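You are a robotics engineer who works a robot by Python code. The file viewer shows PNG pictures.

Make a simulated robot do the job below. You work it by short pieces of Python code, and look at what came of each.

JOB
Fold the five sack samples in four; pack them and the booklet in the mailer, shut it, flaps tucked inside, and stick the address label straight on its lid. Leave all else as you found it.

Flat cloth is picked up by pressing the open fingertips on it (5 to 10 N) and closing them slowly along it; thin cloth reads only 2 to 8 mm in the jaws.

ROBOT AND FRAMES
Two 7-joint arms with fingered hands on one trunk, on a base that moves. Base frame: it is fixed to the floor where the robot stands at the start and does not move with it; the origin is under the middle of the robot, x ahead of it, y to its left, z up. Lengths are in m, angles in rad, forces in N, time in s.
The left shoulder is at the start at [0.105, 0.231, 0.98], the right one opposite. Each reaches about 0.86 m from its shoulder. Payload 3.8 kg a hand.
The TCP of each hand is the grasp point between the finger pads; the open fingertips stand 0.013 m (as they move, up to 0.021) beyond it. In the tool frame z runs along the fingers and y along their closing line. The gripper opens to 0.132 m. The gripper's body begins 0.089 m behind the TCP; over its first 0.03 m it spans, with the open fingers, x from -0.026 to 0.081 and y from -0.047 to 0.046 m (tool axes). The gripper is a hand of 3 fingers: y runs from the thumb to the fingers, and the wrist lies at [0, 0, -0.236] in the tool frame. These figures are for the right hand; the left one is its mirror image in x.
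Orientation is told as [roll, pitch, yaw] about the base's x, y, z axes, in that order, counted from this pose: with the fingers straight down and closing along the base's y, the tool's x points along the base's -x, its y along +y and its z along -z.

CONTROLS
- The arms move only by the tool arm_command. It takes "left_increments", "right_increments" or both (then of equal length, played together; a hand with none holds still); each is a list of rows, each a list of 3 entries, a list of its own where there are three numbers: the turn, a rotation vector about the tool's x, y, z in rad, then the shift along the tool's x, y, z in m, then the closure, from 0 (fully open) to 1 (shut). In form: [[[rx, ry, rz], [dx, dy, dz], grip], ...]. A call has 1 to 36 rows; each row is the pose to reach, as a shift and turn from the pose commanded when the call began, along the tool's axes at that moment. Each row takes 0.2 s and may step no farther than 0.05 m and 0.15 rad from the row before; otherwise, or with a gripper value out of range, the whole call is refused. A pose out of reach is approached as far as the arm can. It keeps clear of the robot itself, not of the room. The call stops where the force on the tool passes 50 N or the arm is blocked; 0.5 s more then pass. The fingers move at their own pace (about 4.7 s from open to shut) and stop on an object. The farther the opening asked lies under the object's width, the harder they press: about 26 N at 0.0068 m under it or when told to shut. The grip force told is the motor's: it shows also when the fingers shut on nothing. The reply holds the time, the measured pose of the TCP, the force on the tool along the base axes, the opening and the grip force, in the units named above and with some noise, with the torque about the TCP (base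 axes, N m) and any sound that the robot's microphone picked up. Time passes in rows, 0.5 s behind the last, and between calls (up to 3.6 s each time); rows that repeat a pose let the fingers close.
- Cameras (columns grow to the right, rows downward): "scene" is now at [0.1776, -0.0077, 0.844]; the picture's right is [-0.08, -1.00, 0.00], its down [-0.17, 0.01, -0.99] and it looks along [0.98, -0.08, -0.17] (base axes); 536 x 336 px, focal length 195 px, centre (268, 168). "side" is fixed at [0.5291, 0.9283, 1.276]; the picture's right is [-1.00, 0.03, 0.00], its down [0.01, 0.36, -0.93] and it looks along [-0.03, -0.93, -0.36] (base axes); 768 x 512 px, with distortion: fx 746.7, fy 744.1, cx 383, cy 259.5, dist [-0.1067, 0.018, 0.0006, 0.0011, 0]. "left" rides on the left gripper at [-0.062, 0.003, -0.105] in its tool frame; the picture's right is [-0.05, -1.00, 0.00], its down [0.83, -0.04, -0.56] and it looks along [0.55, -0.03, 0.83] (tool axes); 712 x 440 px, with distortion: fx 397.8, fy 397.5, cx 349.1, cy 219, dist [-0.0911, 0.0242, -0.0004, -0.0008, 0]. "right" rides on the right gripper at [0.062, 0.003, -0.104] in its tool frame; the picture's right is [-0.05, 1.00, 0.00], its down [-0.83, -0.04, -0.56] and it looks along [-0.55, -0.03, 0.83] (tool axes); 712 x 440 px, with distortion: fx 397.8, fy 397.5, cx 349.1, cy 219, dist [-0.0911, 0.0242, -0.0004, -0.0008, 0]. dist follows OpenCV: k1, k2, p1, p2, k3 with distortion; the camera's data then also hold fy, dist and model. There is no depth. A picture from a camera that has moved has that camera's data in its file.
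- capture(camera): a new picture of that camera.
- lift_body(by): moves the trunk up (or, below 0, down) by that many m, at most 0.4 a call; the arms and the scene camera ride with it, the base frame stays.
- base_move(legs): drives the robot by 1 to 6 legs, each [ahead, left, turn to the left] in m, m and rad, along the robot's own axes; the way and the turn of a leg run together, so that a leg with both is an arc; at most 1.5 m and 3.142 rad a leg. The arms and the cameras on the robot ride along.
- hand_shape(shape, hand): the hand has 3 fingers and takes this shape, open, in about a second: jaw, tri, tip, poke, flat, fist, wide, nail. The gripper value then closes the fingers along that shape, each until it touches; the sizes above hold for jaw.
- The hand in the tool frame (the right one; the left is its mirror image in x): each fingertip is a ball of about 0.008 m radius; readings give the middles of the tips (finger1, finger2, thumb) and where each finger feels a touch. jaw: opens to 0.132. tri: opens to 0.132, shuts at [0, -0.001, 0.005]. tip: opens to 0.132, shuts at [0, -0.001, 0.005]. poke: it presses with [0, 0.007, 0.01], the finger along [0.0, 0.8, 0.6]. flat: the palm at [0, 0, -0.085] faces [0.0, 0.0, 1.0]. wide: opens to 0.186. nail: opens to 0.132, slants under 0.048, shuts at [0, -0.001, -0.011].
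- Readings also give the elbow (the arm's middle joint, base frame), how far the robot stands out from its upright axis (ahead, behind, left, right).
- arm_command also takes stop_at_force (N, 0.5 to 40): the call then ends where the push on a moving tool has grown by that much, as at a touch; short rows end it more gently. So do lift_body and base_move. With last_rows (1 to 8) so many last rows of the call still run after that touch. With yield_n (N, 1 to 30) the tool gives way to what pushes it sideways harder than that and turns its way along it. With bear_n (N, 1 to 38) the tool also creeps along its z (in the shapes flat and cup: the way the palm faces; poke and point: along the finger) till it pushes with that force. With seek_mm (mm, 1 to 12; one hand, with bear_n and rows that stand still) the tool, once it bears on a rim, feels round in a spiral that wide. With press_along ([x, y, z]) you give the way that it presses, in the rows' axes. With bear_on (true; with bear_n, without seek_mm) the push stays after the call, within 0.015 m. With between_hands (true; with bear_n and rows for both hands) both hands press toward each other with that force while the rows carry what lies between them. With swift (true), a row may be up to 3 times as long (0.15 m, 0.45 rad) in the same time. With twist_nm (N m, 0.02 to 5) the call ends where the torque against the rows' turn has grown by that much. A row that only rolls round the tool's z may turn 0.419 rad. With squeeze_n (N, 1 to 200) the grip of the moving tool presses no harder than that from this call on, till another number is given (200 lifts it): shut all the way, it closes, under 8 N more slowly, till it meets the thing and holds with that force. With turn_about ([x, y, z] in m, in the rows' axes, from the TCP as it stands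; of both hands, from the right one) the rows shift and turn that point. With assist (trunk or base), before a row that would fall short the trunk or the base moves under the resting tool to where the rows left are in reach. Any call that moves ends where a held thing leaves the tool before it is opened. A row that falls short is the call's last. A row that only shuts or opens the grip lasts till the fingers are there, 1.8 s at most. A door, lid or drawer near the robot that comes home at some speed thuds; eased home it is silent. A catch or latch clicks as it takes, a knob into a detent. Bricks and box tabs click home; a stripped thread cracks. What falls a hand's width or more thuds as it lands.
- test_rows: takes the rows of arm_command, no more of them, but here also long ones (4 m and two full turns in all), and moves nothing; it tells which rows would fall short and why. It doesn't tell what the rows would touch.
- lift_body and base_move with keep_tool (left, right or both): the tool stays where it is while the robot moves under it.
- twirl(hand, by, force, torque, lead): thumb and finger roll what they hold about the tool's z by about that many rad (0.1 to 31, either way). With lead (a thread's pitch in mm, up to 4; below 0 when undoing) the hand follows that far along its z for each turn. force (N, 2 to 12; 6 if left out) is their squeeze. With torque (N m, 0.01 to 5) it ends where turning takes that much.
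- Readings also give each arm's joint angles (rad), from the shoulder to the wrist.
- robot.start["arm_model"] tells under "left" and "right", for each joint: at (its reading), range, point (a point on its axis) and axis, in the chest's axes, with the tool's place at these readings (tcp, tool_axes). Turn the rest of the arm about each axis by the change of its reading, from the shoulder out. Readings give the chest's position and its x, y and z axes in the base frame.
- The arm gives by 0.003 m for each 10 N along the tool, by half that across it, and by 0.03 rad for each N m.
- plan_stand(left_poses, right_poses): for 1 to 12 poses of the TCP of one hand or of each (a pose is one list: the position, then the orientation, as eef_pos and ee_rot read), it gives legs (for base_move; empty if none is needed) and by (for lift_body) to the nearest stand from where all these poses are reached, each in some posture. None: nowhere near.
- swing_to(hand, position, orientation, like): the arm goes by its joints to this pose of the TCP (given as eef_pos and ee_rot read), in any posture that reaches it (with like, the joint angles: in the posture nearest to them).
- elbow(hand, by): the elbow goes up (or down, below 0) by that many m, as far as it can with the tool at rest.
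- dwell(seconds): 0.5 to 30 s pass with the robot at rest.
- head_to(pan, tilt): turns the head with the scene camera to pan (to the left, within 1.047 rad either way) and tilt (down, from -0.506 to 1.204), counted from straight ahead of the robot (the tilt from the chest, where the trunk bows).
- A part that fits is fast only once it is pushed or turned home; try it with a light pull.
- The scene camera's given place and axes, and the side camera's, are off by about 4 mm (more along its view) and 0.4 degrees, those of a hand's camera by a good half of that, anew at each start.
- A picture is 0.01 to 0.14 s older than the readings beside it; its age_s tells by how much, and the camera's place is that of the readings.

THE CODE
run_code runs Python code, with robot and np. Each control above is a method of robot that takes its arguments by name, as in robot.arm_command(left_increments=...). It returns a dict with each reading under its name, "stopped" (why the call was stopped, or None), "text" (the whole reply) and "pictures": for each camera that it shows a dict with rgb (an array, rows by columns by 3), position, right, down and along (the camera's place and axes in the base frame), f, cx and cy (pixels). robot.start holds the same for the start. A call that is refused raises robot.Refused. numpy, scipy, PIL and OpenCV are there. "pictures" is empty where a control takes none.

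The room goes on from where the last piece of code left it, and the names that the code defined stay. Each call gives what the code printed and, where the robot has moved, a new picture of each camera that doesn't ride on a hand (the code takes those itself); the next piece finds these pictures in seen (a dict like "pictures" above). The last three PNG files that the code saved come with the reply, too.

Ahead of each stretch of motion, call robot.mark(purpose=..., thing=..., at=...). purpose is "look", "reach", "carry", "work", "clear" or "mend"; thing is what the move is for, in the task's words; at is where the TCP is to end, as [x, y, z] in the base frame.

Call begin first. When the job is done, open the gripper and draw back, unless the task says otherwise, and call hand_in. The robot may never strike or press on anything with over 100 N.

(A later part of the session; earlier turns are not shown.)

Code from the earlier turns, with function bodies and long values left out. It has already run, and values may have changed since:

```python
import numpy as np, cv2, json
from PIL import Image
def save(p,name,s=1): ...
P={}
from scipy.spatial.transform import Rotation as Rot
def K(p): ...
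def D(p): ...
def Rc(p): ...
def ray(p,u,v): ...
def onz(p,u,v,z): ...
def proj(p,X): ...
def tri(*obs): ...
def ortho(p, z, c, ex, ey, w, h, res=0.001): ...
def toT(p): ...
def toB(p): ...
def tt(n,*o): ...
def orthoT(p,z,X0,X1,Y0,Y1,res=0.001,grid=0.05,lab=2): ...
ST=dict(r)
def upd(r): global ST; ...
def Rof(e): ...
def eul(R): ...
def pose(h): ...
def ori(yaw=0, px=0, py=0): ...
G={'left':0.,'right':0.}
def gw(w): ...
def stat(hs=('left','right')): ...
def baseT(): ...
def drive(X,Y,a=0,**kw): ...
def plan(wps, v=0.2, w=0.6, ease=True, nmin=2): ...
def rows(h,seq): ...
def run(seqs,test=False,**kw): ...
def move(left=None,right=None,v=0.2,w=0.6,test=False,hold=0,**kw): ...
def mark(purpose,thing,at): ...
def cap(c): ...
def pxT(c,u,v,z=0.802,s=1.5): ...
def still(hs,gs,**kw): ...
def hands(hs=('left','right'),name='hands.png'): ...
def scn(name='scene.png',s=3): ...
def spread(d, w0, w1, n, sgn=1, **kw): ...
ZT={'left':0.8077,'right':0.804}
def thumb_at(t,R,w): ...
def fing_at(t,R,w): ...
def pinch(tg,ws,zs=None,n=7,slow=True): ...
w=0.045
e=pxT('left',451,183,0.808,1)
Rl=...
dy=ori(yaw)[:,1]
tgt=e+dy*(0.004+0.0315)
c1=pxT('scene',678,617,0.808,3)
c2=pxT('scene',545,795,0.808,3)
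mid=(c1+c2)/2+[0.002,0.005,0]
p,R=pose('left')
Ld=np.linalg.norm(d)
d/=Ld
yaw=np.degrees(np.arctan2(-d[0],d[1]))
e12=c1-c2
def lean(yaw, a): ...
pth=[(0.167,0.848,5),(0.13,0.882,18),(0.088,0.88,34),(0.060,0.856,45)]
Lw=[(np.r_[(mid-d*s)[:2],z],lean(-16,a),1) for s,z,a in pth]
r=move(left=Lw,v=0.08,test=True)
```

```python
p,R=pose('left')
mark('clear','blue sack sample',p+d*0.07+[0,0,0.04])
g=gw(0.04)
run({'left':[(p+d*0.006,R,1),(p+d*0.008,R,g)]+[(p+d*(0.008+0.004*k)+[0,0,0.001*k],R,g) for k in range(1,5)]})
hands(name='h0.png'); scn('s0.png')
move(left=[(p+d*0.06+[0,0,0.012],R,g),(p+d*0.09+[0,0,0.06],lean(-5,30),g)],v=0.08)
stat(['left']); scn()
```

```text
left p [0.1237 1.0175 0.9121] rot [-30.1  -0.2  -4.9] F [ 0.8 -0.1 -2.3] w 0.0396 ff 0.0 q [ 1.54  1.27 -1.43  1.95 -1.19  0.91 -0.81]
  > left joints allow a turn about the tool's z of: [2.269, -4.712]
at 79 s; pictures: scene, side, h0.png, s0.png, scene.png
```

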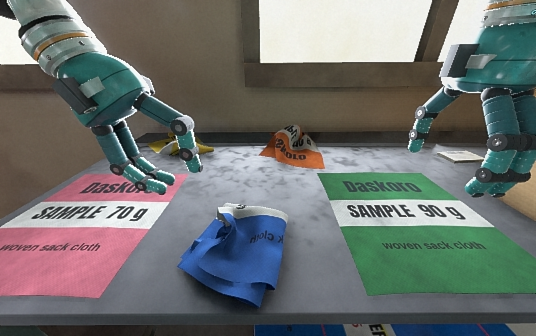

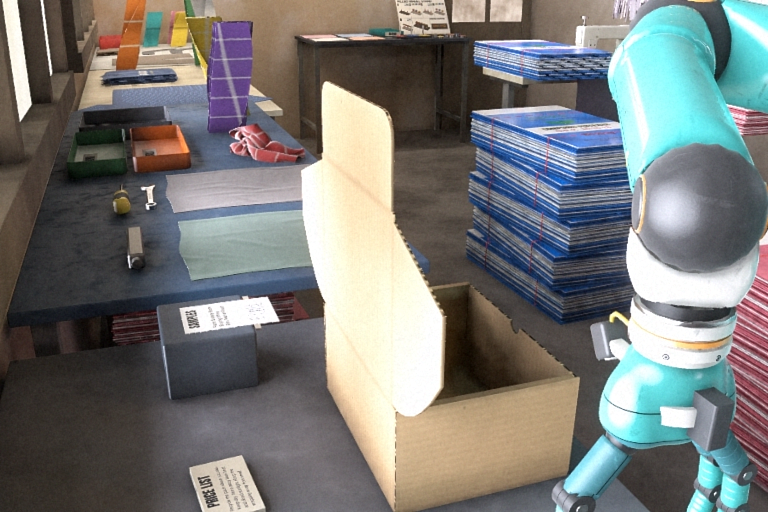

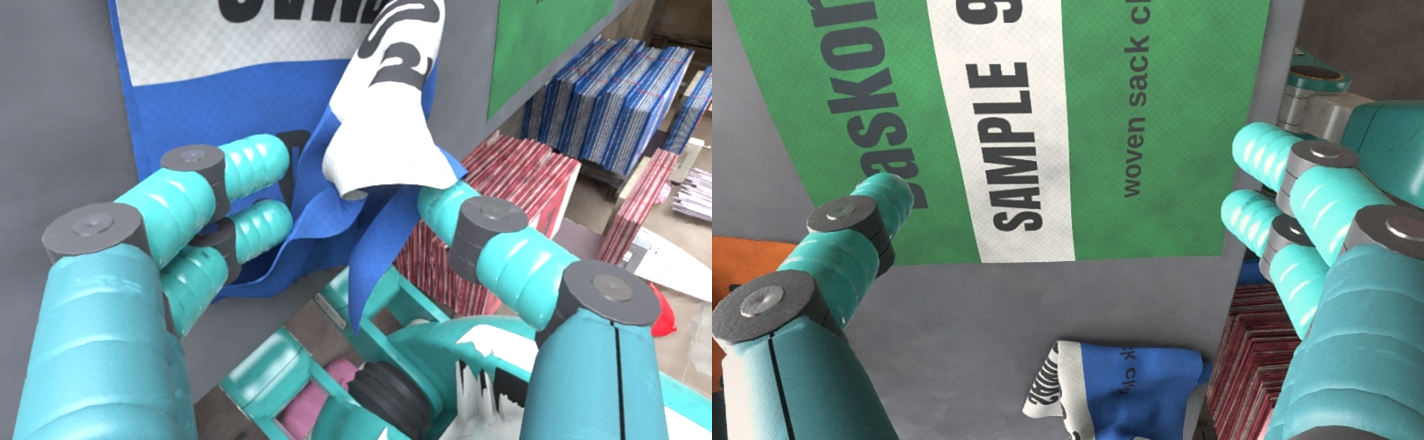

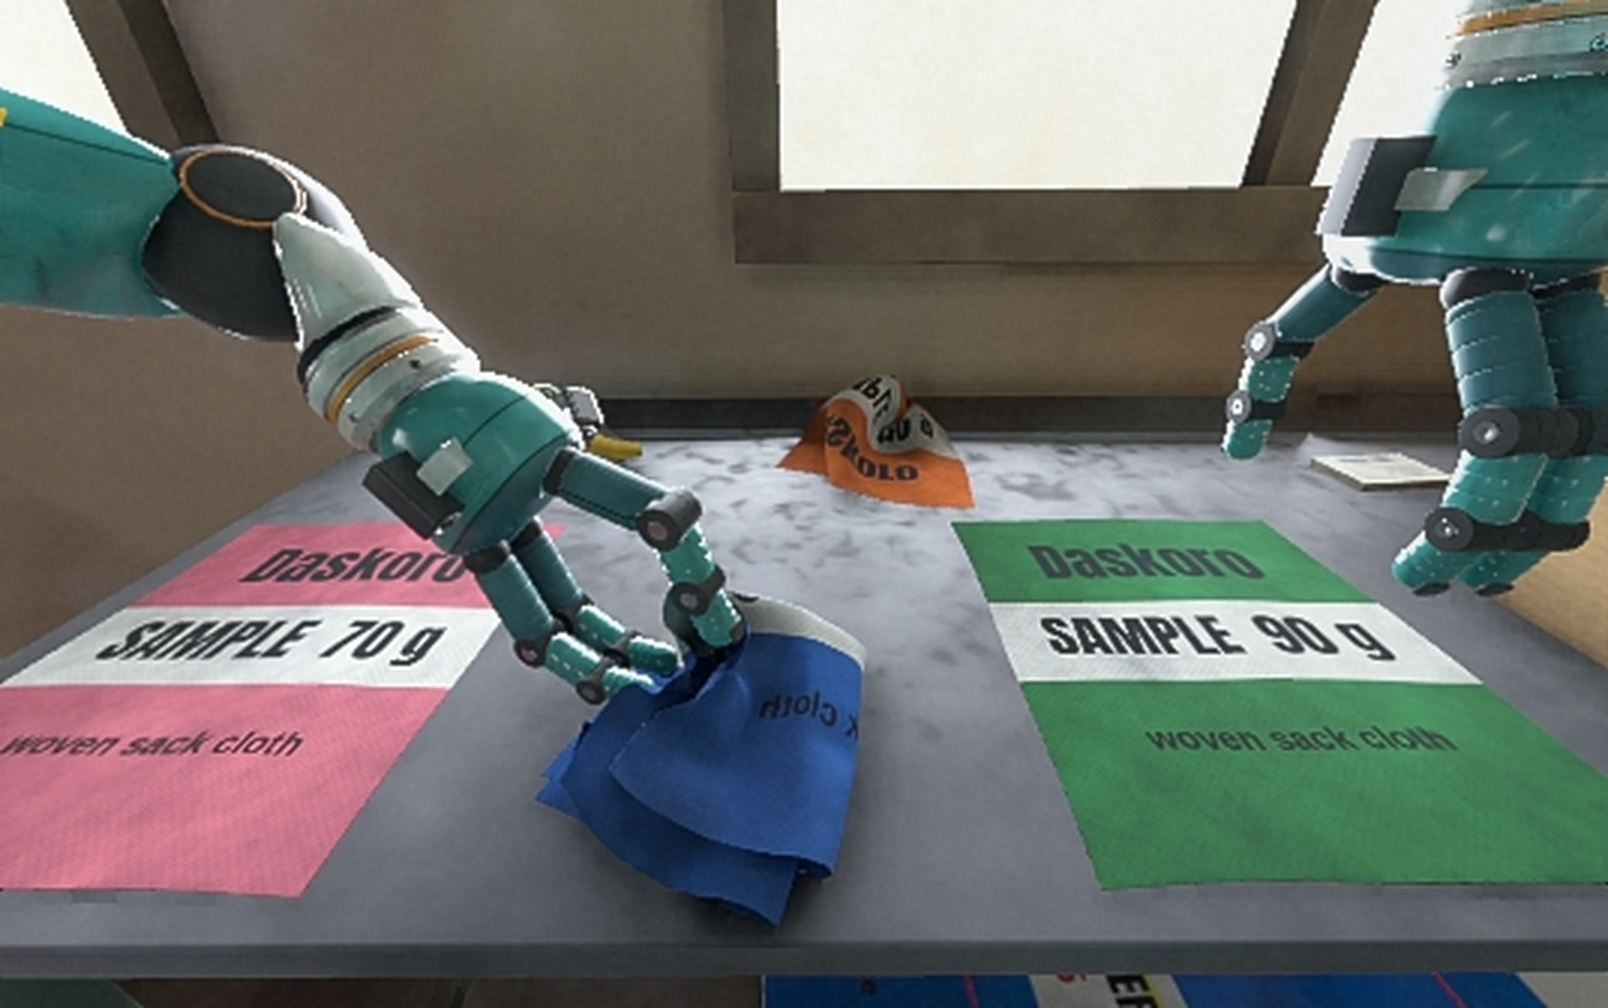

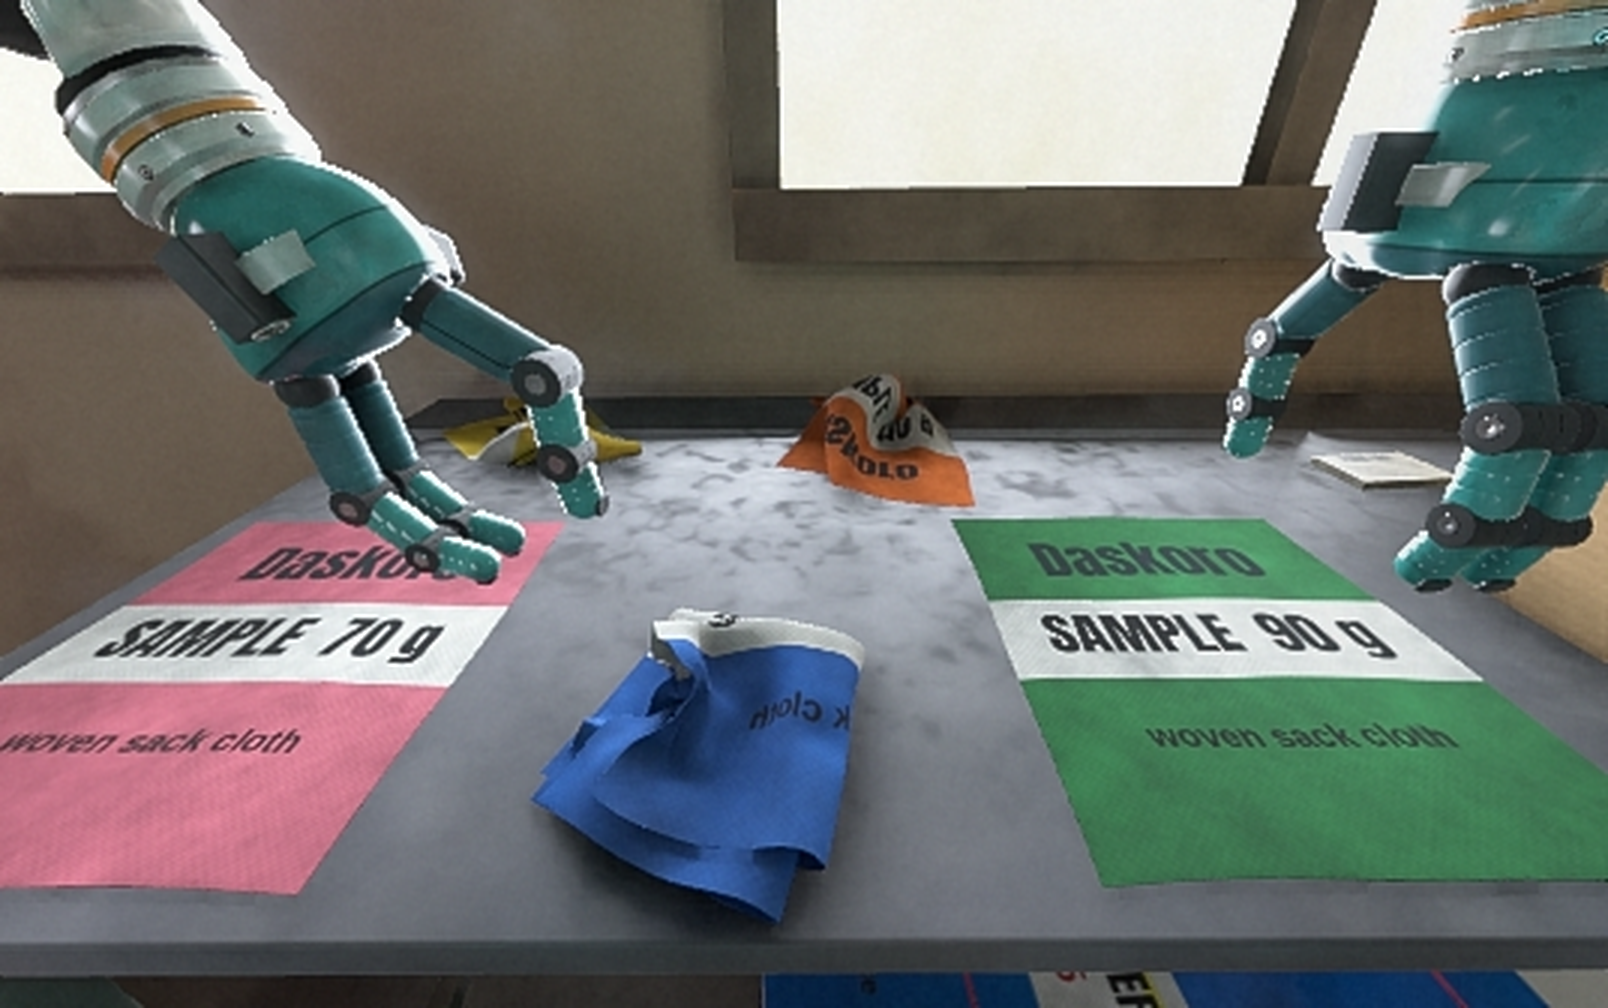

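```python
hands()
a=orthoT(P['left'],0.82,-0.03,0.22,0.8,1.07,0.0004,0.025,2); b=orthoT(P['scene'],0.815,-0.03,0.22,0.8,1.07,0.0004,0.025,2); c=orthoT(P['right'],0.815,-0.03,0.22,0.8,1.07,0.0004,0.025,2)
Image.fromarray(np.hstack([a,b,c])).save('o.png')
```

```text
at 79 s; pictures: hands.png
```

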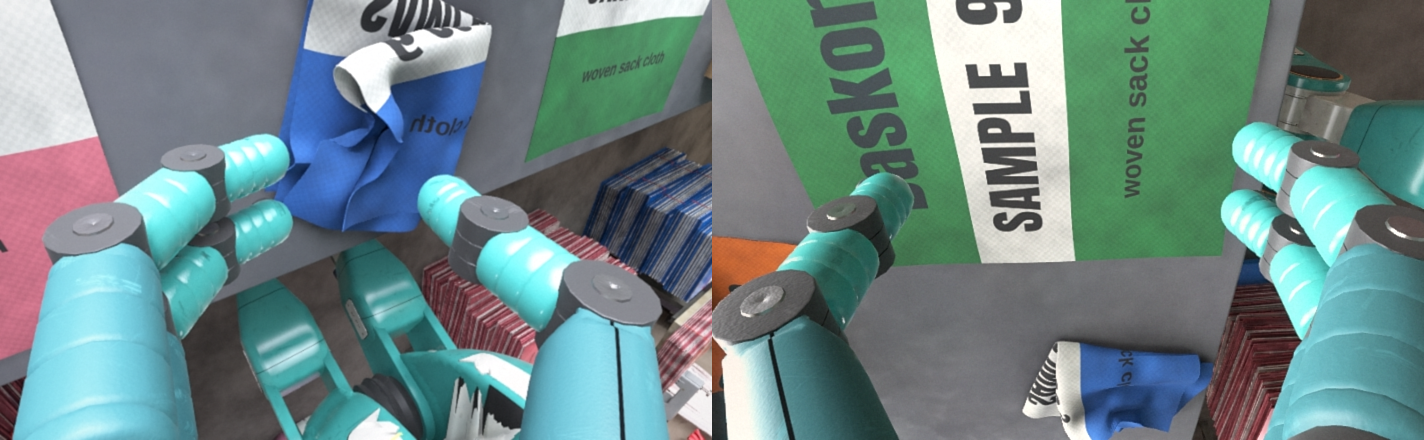

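View /workdir/runs/start0/o.png

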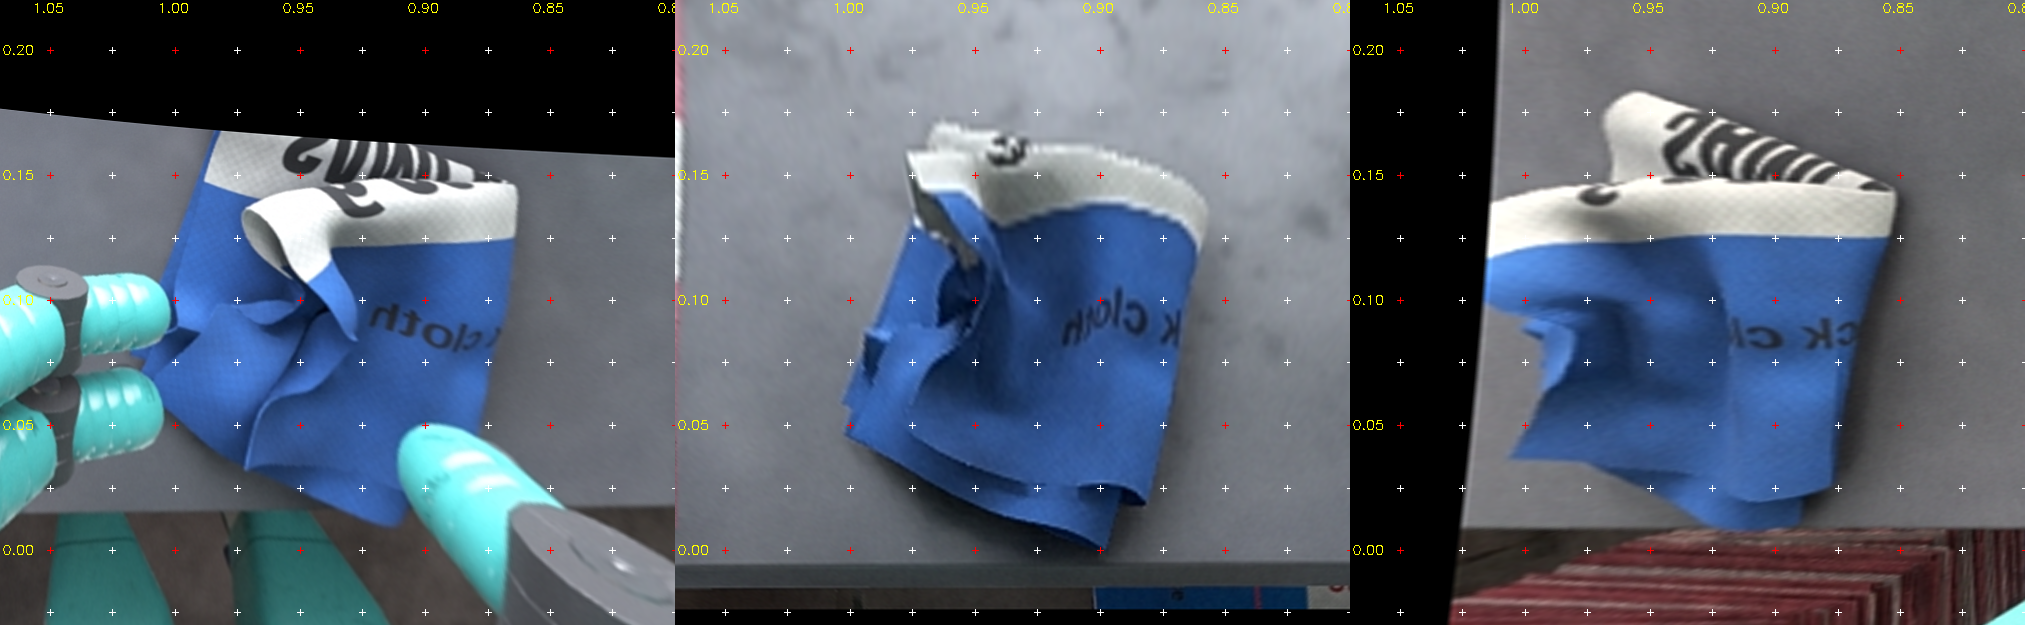

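```python
def tl(yaw,a=-1.3): return lean(yaw,a)
gl=gw(0.055); gr=G['right']
mark('reach','green sack sample',[0.155,0.71,0.82])
move(left=[([0.10,0.96,0.90],lean(40,10),gl),([0.087,0.915,0.87],tl(75),gl),([0.087,0.915,0.826],tl(75),gl)],
     right=[([0.145,0.69,0.89],tl(90,-0.5),gr),([0.155,0.71,0.86],tl(90,-0.5),gr),([0.155,0.71,0.820],tl(90,-0.5),gr)],v=[0.15,0.15,0.08])
still_=lambda hs,n,**kw: run({h:[(*pose(h),G[h])]*n for h in hs},**kw)
still_(['left','right'],4,bear_n=4)
stat()
pl,_=pose('left'); pr,_=pose('right')
mark('carry','green sack sample, out from under the flap',[0.155,0.835,0.82])
move(left=[([0.095,0.985,pl[2]],tl(90),gl)],right=[([0.155,0.835,pr[2]],tl(90,-0.5),gr)],v=0.07,bear_n=4)
stat(); hands(); scn()
```

```text
left p [0.0866 0.9154 0.8213] rot [ 1.2 -0.2 74.8] F [0.  0.  4.2] w 0.0546 ff 0.0 q [ 1.74  0.64 -1.68  1.82 -1.62  1.18  1.28]
right p [0.1556 0.7099 0.8155] rot [ 0.1  0.  89.8] F [ 0.3 -1.2  4.7] w 0.0996 ff 0.1 q [ 1.55  1.   -1.56  1.77  1.49 -1.21 -2.02]
  > left joints allow a turn about the tool's z of: [4.189, -1.745]
  > right joints allow a turn about the tool's z of: [5.061, -0.873]
left p [0.0942 0.9837 0.8216] rot [ 1.4  0.4 89.9] F [ 0.1 -1.5  4.7] w 0.0549 ff 0.1 q [ 1.7   0.85 -1.68  1.92 -1.64  1.15  1.44]
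right p [0.1546 0.835  0.816 ] rot [ 0.6 -0.1 90.2] F [ 0.1 -1.4  4. ] w 0.1002 ff 0.0 q [ 1.61  0.67 -1.52  1.61  1.49 -1.28 -1.86]
  > left joints allow a turn about the tool's z of: [4.363, -1.571]
  > right joints allow a turn about the tool's z of: [4.887, -1.047]
at 87 s; pictures: scene, side, hands.png, scene.png
```

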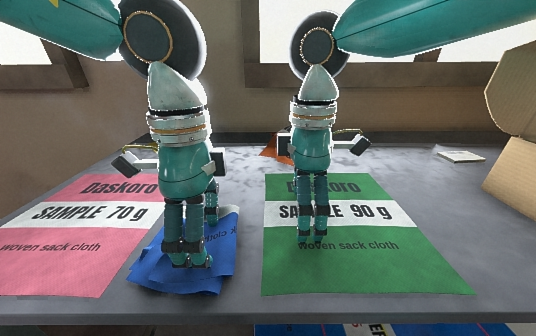

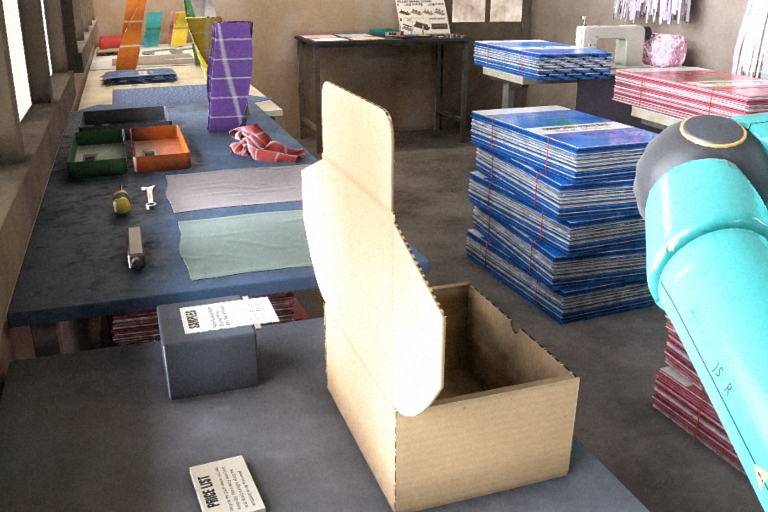

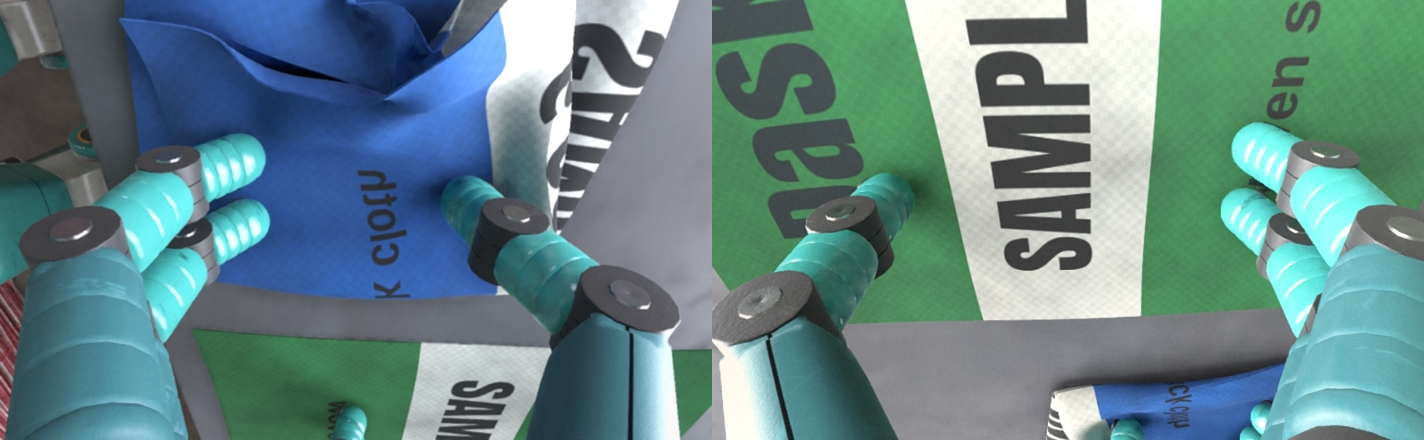

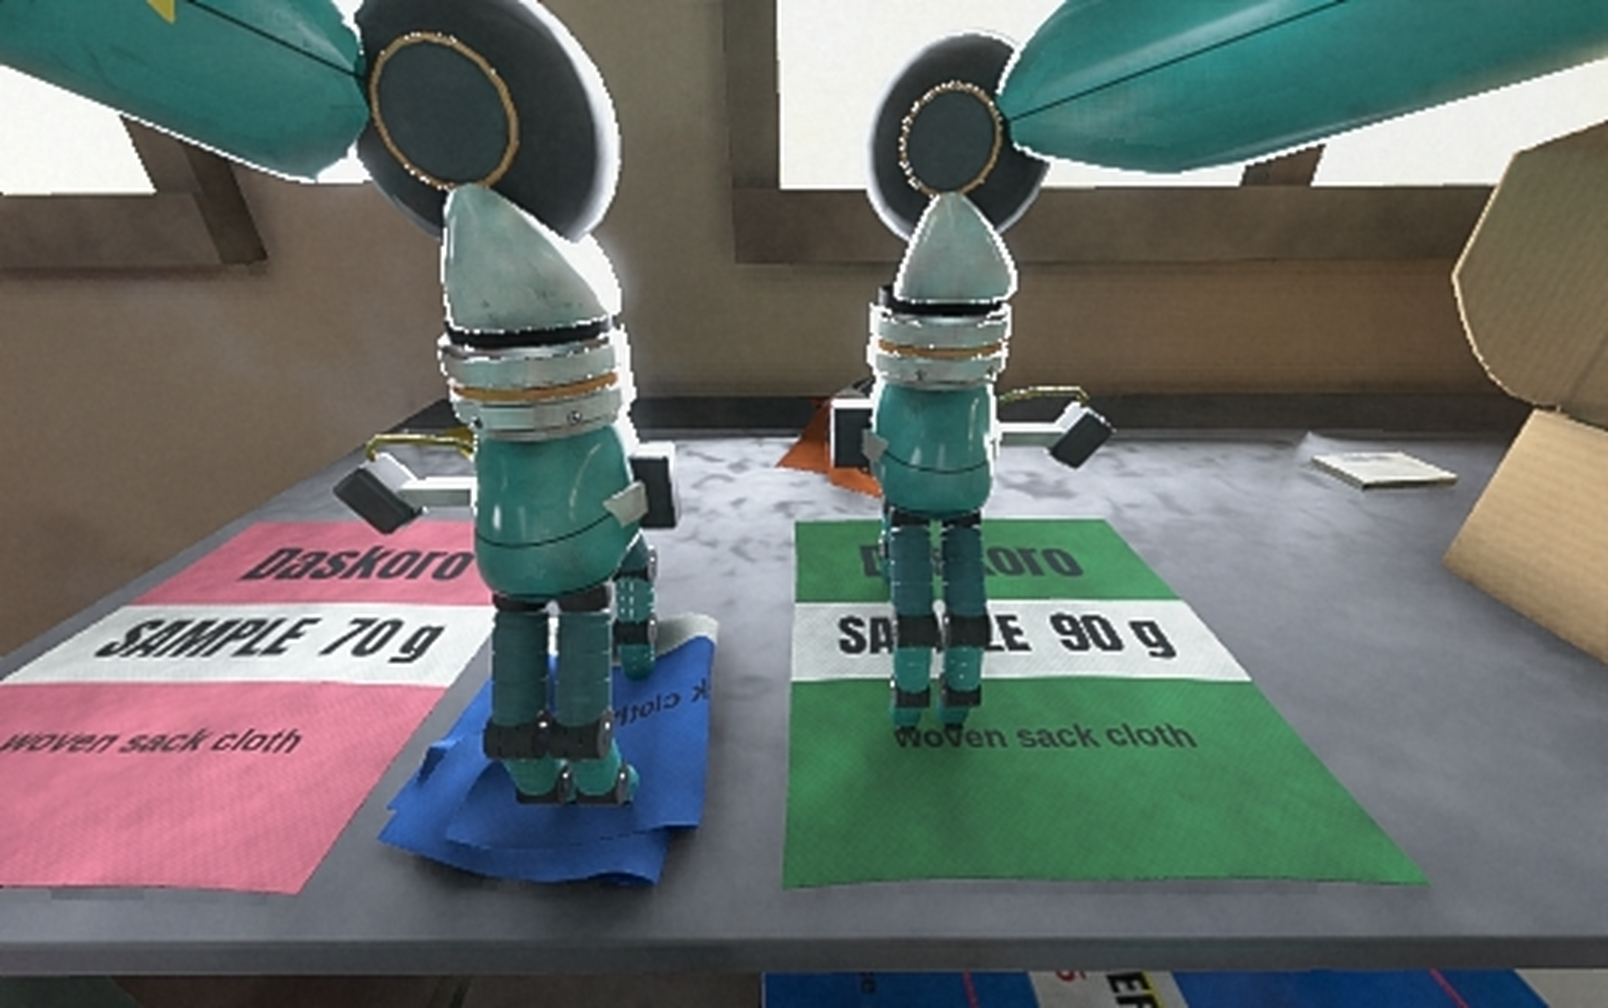

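```python
for n,u,v in (('BL',796,521),('BR',1104,519),('FL',783,888),('FR',1430,885)): print(n,pxT('scene',u,v,0.803,3))
w=0.028; g0=gw(w)
Lw=[([0.11,0.98,0.875],None,g0),([0.22,0.90,0.885],None,g0),([0.273,0.874,0.84],tl(90),g0)]
Rw=[([0.165,0.82,0.85],None,g0),([0.22,0.71,0.86],None,g0),([0.267,0.683,0.836],tl(90),g0)]
r=move(left=Lw,right=Rw,v=0.15,test=True)
r=move(left=Lw+[([0.273,0.874,0.815],tl(90),g0)],right=Rw+[([0.267,0.683,0.812],tl(90),g0)],v=0.15,test=True)
```

```text
BL [0.2939 0.8953 0.803 ]
BR [0.2971 0.6491 0.803 ]
FL [0.0171 0.8969 0.803 ]
FR [0.0182 0.6505 0.803 ]
every row is in reach
left fingertips at the last pose, as now bent (base frame): [[0.374, 0.798, 0.833], [0.381, 0.775, 0.833], [0.447, 0.808, 0.832]]
right fingertips at the last pose, as now bent (base frame): [[0.409, 0.582, 0.831], [0.402, 0.605, 0.83], [0.518, 0.628, 0.829]]
every row is in reach
left fingertips at the last pose, as now bent (base frame): [[0.374, 0.798, 0.808], [0.381, 0.775, 0.808], [0.447, 0.808, 0.807]]
right fingertips at the last pose, as now bent (base frame): [[0.409, 0.582, 0.807], [0.402, 0.605, 0.806], [0.518, 0.628, 0.805]]
at 87 s; pictures: scene, side
```

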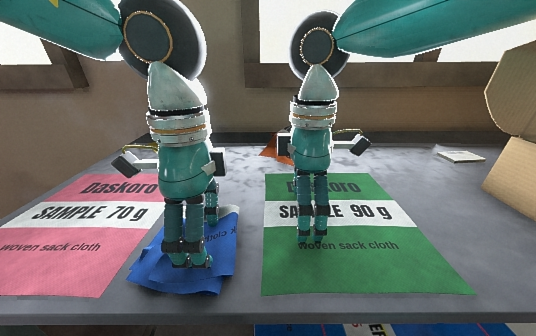

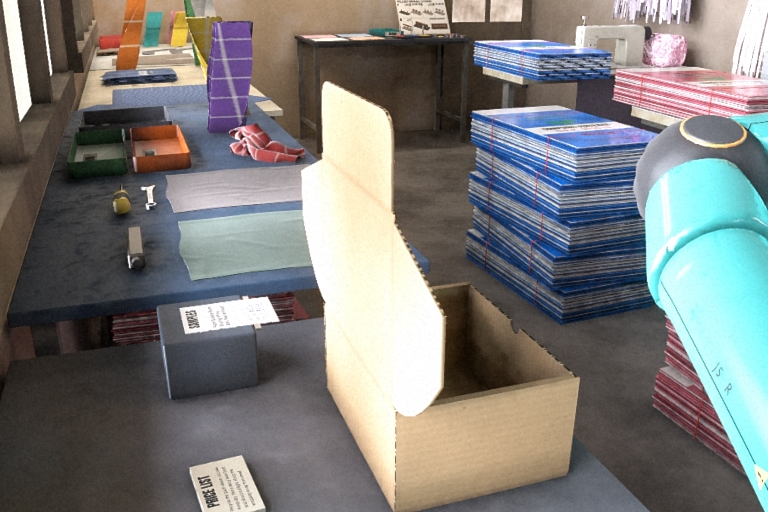

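```python
Lw=[([0.096,0.984,0.85],None,None),([0.13,0.97,0.885],None,g0),([0.23,0.895,0.88],None,g0),([0.273,0.874,0.84],tl(90),g0)]
Rw=[([0.156,0.833,0.838],None,None),([0.175,0.80,0.855],None,g0),([0.235,0.705,0.86],None,g0),([0.267,0.683,0.836],tl(90),g0)]
mark('reach','green sack sample, far corners',[0.27,0.78,0.82])
move(left=Lw,right=Rw,v=[0.1,0.1,0.1,0.1],hold=1)
stat(); hands(); scn()
```

```text
left p [0.2734 0.8764 0.8372] rot [ 1.4 -0.1 89.9] F [ 0.2  0.  -0.4] w 0.0276 ff 0.1 q [ 1.73  0.24 -1.55  0.69 -1.4   1.35  0.79]
right p [0.2662 0.6836 0.8347] rot [ 1.6  0.2 90.3] F [ 0.1 -0.6 -0.3] w 0.0285 ff 0.1 q [ 1.56  0.83 -1.44  1.2   1.62 -1.34 -2.45]
  > left joints allow a turn about the tool's z of: [3.665, -2.269]
  > right joints allow a turn about the tool's z of: [5.411, -0.524]
at 90 s; pictures: scene, side, hands.png, scene.png
```

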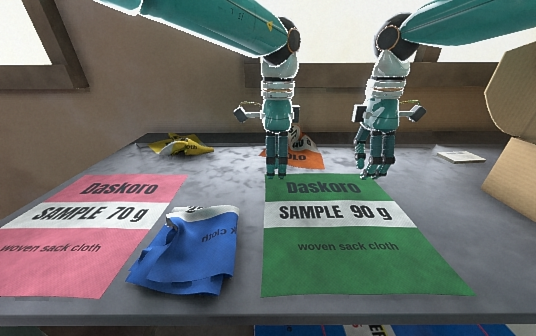

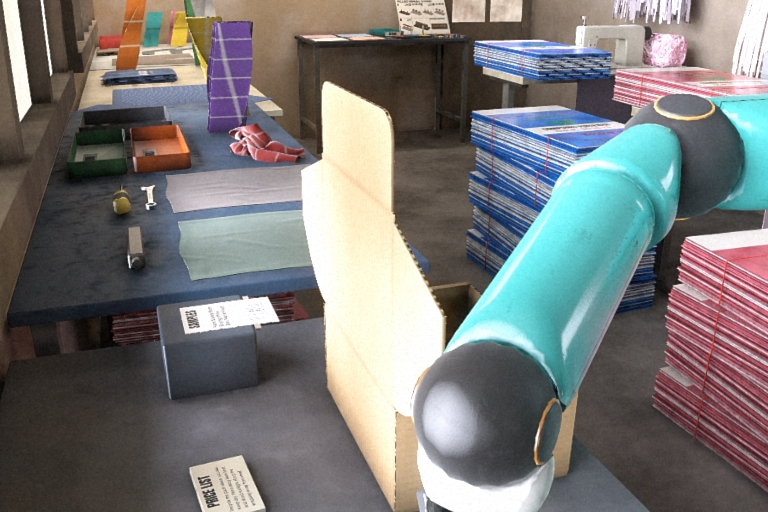

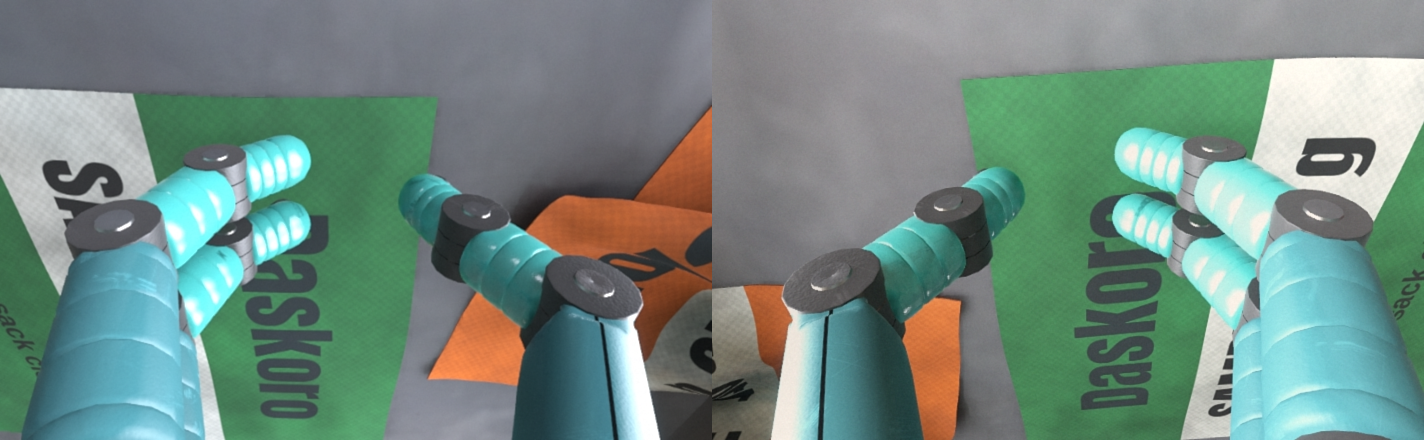

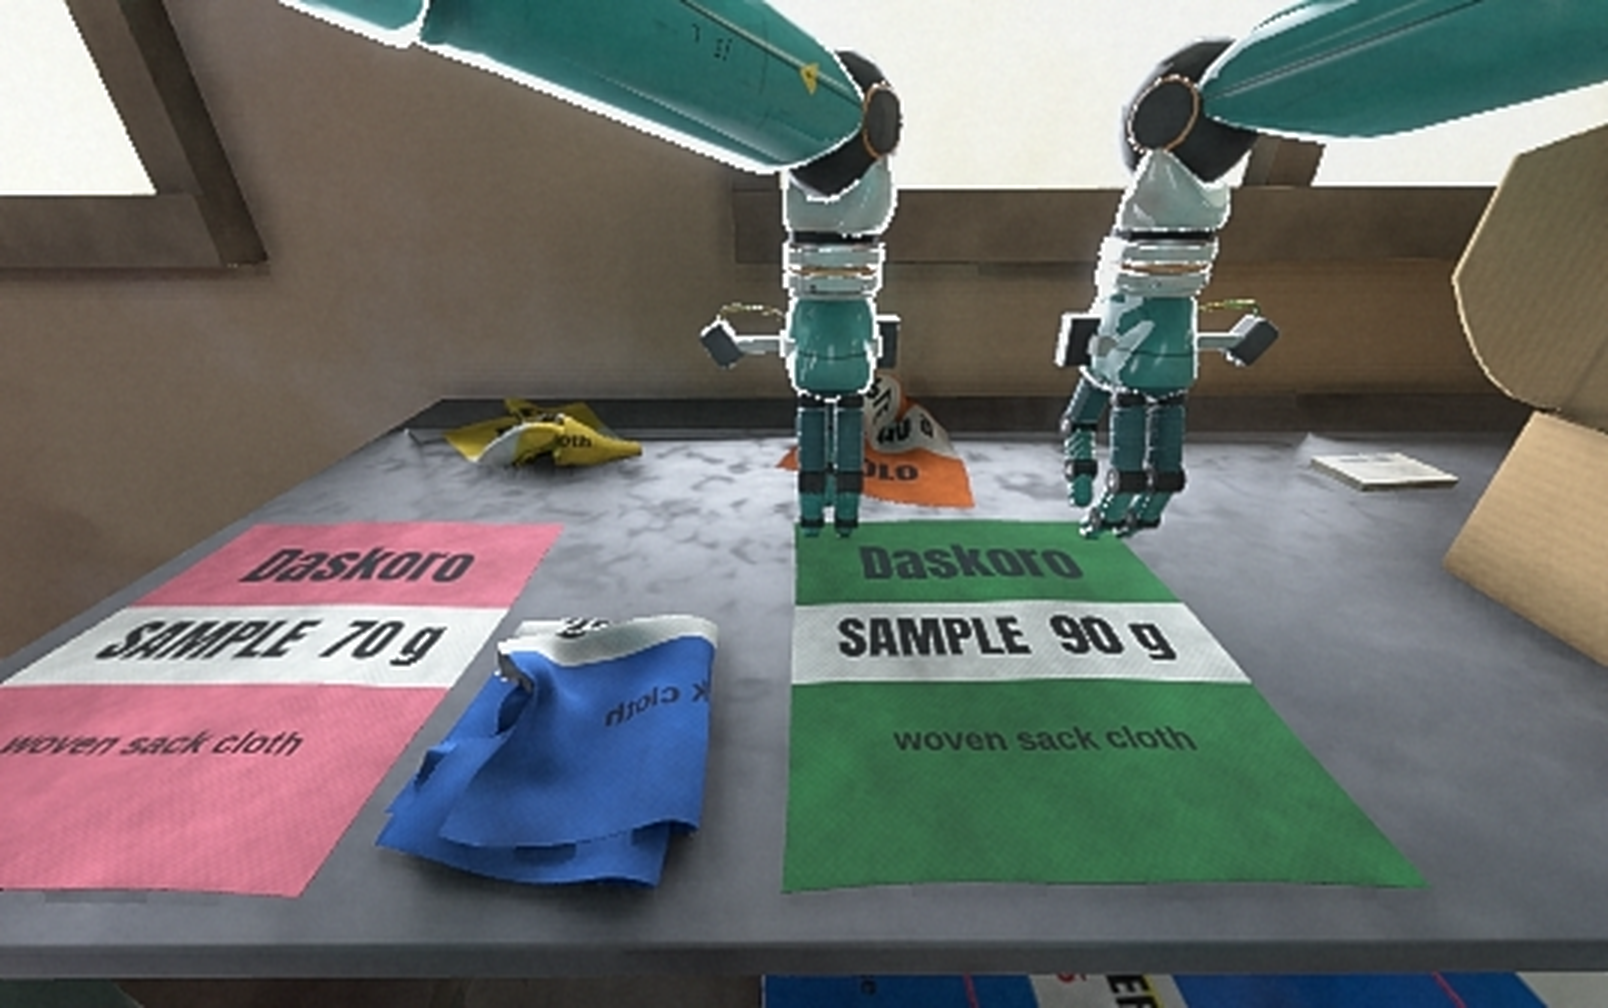

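```python
def pinch(tg,ws,zs=None,n=7,sq=12):
    move(**{h:[([t[0][0],t[0][1],(zs or ZT)[h]+0.015],t[1],gw(ws[h]))] for h,t in tg.items()},v=0.05)
    run({h:[(*pose(h),gw(ws[h]))]*3 for h in tg},bear_n=n)
    stat(list(tg))
    k=int(max(ws.values())/0.004)
    run({h:[(*pose(h),g) for g in list(np.linspace(gw(ws[h]),1,k+1)[1:])+[1,1]] for h in tg},bear_n=n,squeeze_n=sq)
    stat(list(tg))
    for h in tg: print(ST[h+'_fingertips'])
el=pxT('left',430,175,0.807,1); er=pxT('right',975-712,165,0.803,1); print(el,er,pxT('left',438,97,0.807,1),pxT('right',961-712,80,0.803,1))
tl_=np.array([el[0]-0.006-0.023,0.876]); tr_=np.array([er[0]-0.006-0.023,0.682])
mark('work','green sack sample, pinch',[0.27,0.78,0.82])
pinch({'left':(tl_,tl(90)),'right':(tr_,tl(90))},{'left':w,'right':w},n=7)
hands(); scn()
```

```text
[0.3037 0.8707 0.807 ] [0.298 0.686 0.803] [0.3018 0.9005 0.807 ] [0.2977 0.6542 0.803 ]
left p [0.275  0.8756 0.8206] rot [ 1.   0.  90.5] F [1.  0.5 8.8] w 0.0282 ff 0.1 q [ 1.71  0.2  -1.56  0.63 -1.41  1.32  0.77]
right p [0.2695 0.6816 0.816 ] rot [ 0.9  0.1 89.7] F [-0.6 -1.5  9.5] w 0.0291 ff 0.0 q [ 1.52  0.8  -1.45  1.16  1.6  -1.3  -2.46]
  > left_touch: [-, -, [0.003, -0.0249, 0.0134]]
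  > right_touch: [-, -, [-0.0029, -0.026, 0.0142]]
  > left joints allow a turn about the tool's z of: [3.665, -2.269]
  > right joints allow a turn about the tool's z of: [5.411, -0.524]
left p [0.2743 0.8747 0.8185] rot [ 1.3  0.1 90.4] F [ 0.3 -1.1  8. ] w 0.0036 ff 12.1 q [ 1.7   0.2  -1.56  0.62 -1.41  1.32  0.76]
right p [0.2695 0.682  0.8142] rot [ 0.9  0.1 89.8] F [-1.   0.3  7.5] w 0.0084 ff 12.4 q [ 1.52  0.8  -1.44  1.16  1.59 -1.3  -2.46]
  > left joints allow a turn about the tool's z of: [3.665, -2.269]
  > right joints allow a turn about the tool's z of: [5.411, -0.524]
[[-0.0121, 0.0029, 0.0026], [0.0114, 0.0076, 0.0023], [-0.0003, -0.0043, 0.0005]]
[[0.0128, 0.0072, 0.003], [-0.0116, 0.0091, 0.004], [0.0, -0.0088, 0.0025]]
at 96 s; pictures: scene, side, hands.png, scene.png
```

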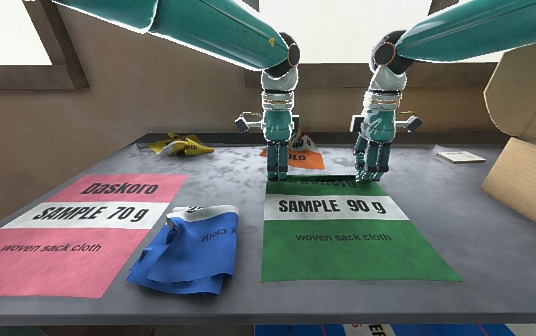

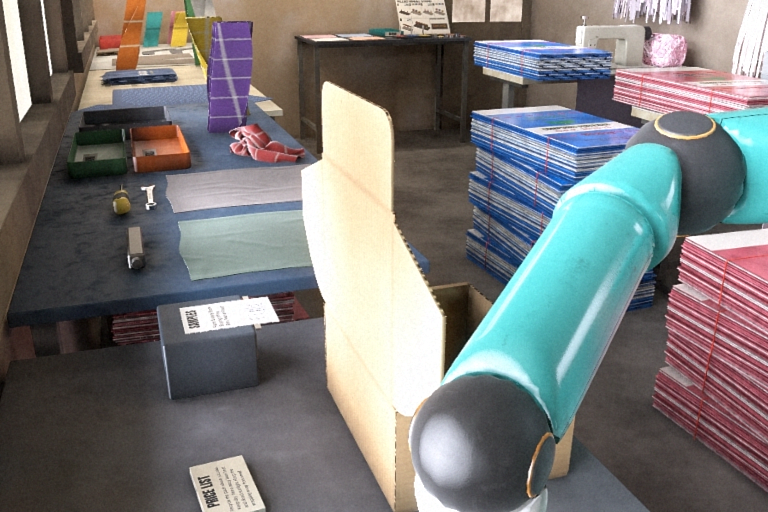

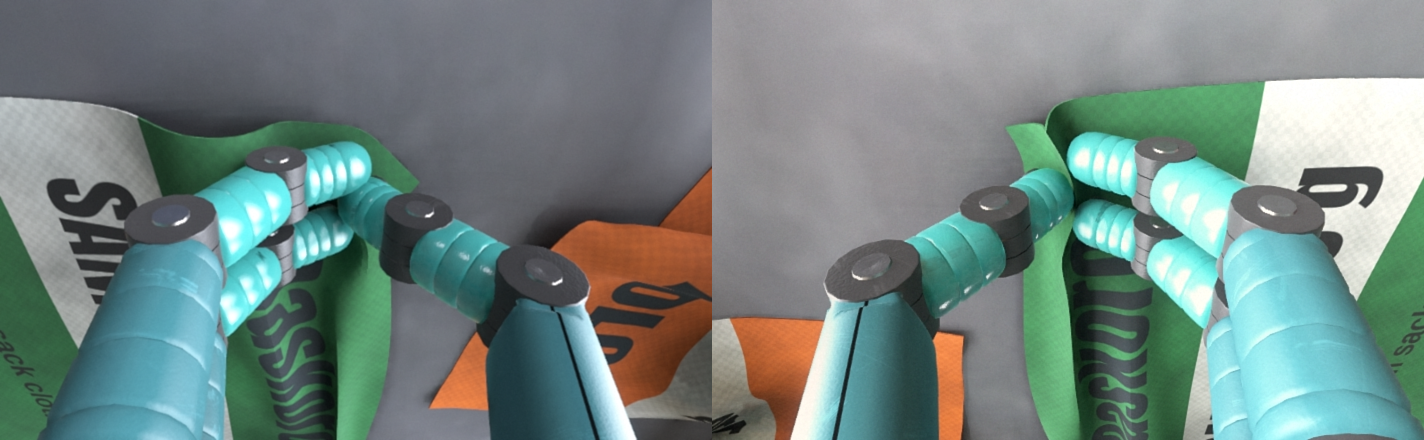

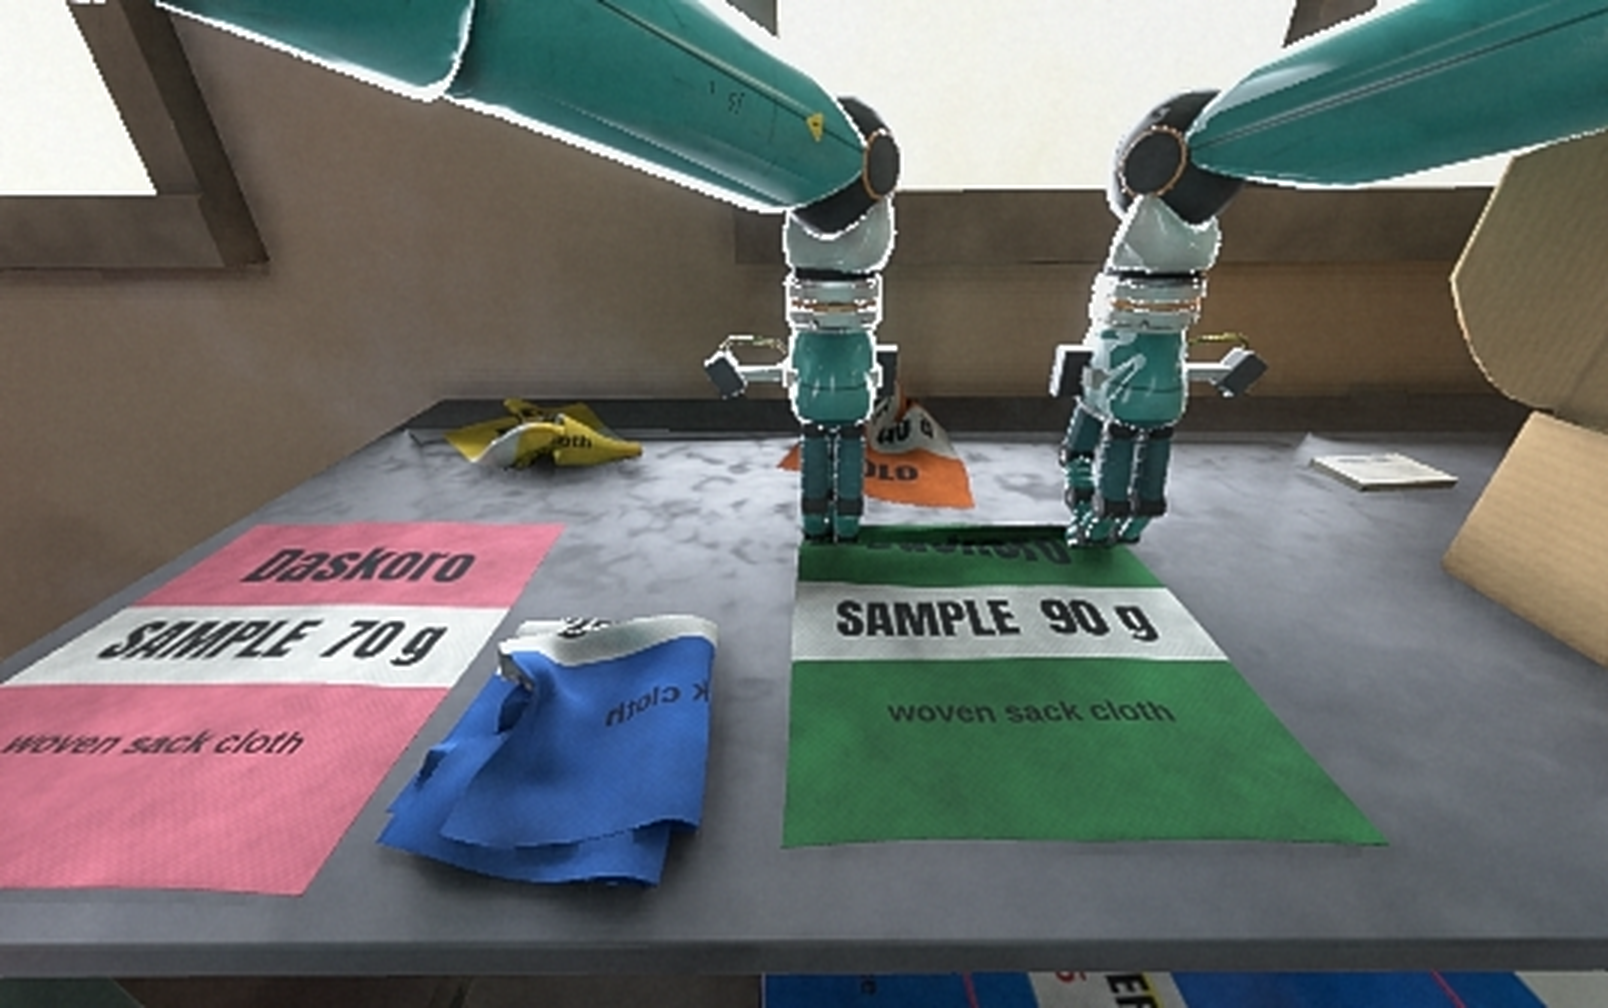

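```python
nl=pxT('scene',782,848,0.803,3); nr=pxT('scene',1390,846,0.803,3); print(nl,nr)
def fold1(xe,dy=0.008,a=36,z0={'left':0.004,'right':0.0}):
    wp={}
    for h in ('left','right'):
        p,R=pose(h); x0=p[0]; x1=xe[h]; L=x0-x1
        pth=[(0.07,0.85,4,0),(0.30,0.895,a*0.4,0.3),(0.68,0.895,a*0.75,0.8),(1.0,0.848,a,1)]
        wp[h]=[([x0-f*L,p[1]+k*dy,z+z0[h]],lean(90,b),1) for f,z,b,k in pth]
    return wp
wp=fold1({'left':0.091,'right':0.087})
r=move(**wp,v=0.1,test=True)
if 'every row is in reach' in r['text']:
    mark('work','green sack sample, first fold',[0.089,0.78,0.85])
    move(**wp,v=0.1)
    stat(); hands(); scn()
```

```text
[0.0332 0.8982 0.803 ] [0.0341 0.651  0.803 ]
every row is in reach
left fingertips at the last pose, as now bent (base frame): [[0.231, 0.763, 0.843], [0.234, 0.738, 0.84], [0.239, 0.752, 0.849]]
right fingertips at the last pose, as now bent (base frame): [[0.287, 0.551, 0.838], [0.28, 0.574, 0.837], [0.295, 0.566, 0.847]]
STOPPED: stopped in row 12 (left hand): the held thing left the tool; the commanded pose is now the measured one
left p [0.1141 0.8831 0.8758] rot [-32.2  -0.4  90.1] F [ 1.4  1.4 -0.5] w 0.0 ff 4.1 q [ 1.92  0.52 -1.78  2.09 -2.19  1.36  2.15]
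right p [0.1106 0.6885 0.8727] rot [-32.1   0.1  89.9] F [ 0.2  0.2 -0.3] w 0.0054 ff 11.8 q [ 1.41  1.26 -1.5   2.45  0.67 -1.32 -1.44]
  > left joints allow a turn about the tool's z of: [6.283, -1.571]
  > right joints allow a turn about the tool's z of: [6.109, -2.269]
  > stopped in row 12 (left hand): the held thing left the tool; the commanded pose is now the measured one
at 99 s; pictures: scene, side, hands.png, scene.png
```

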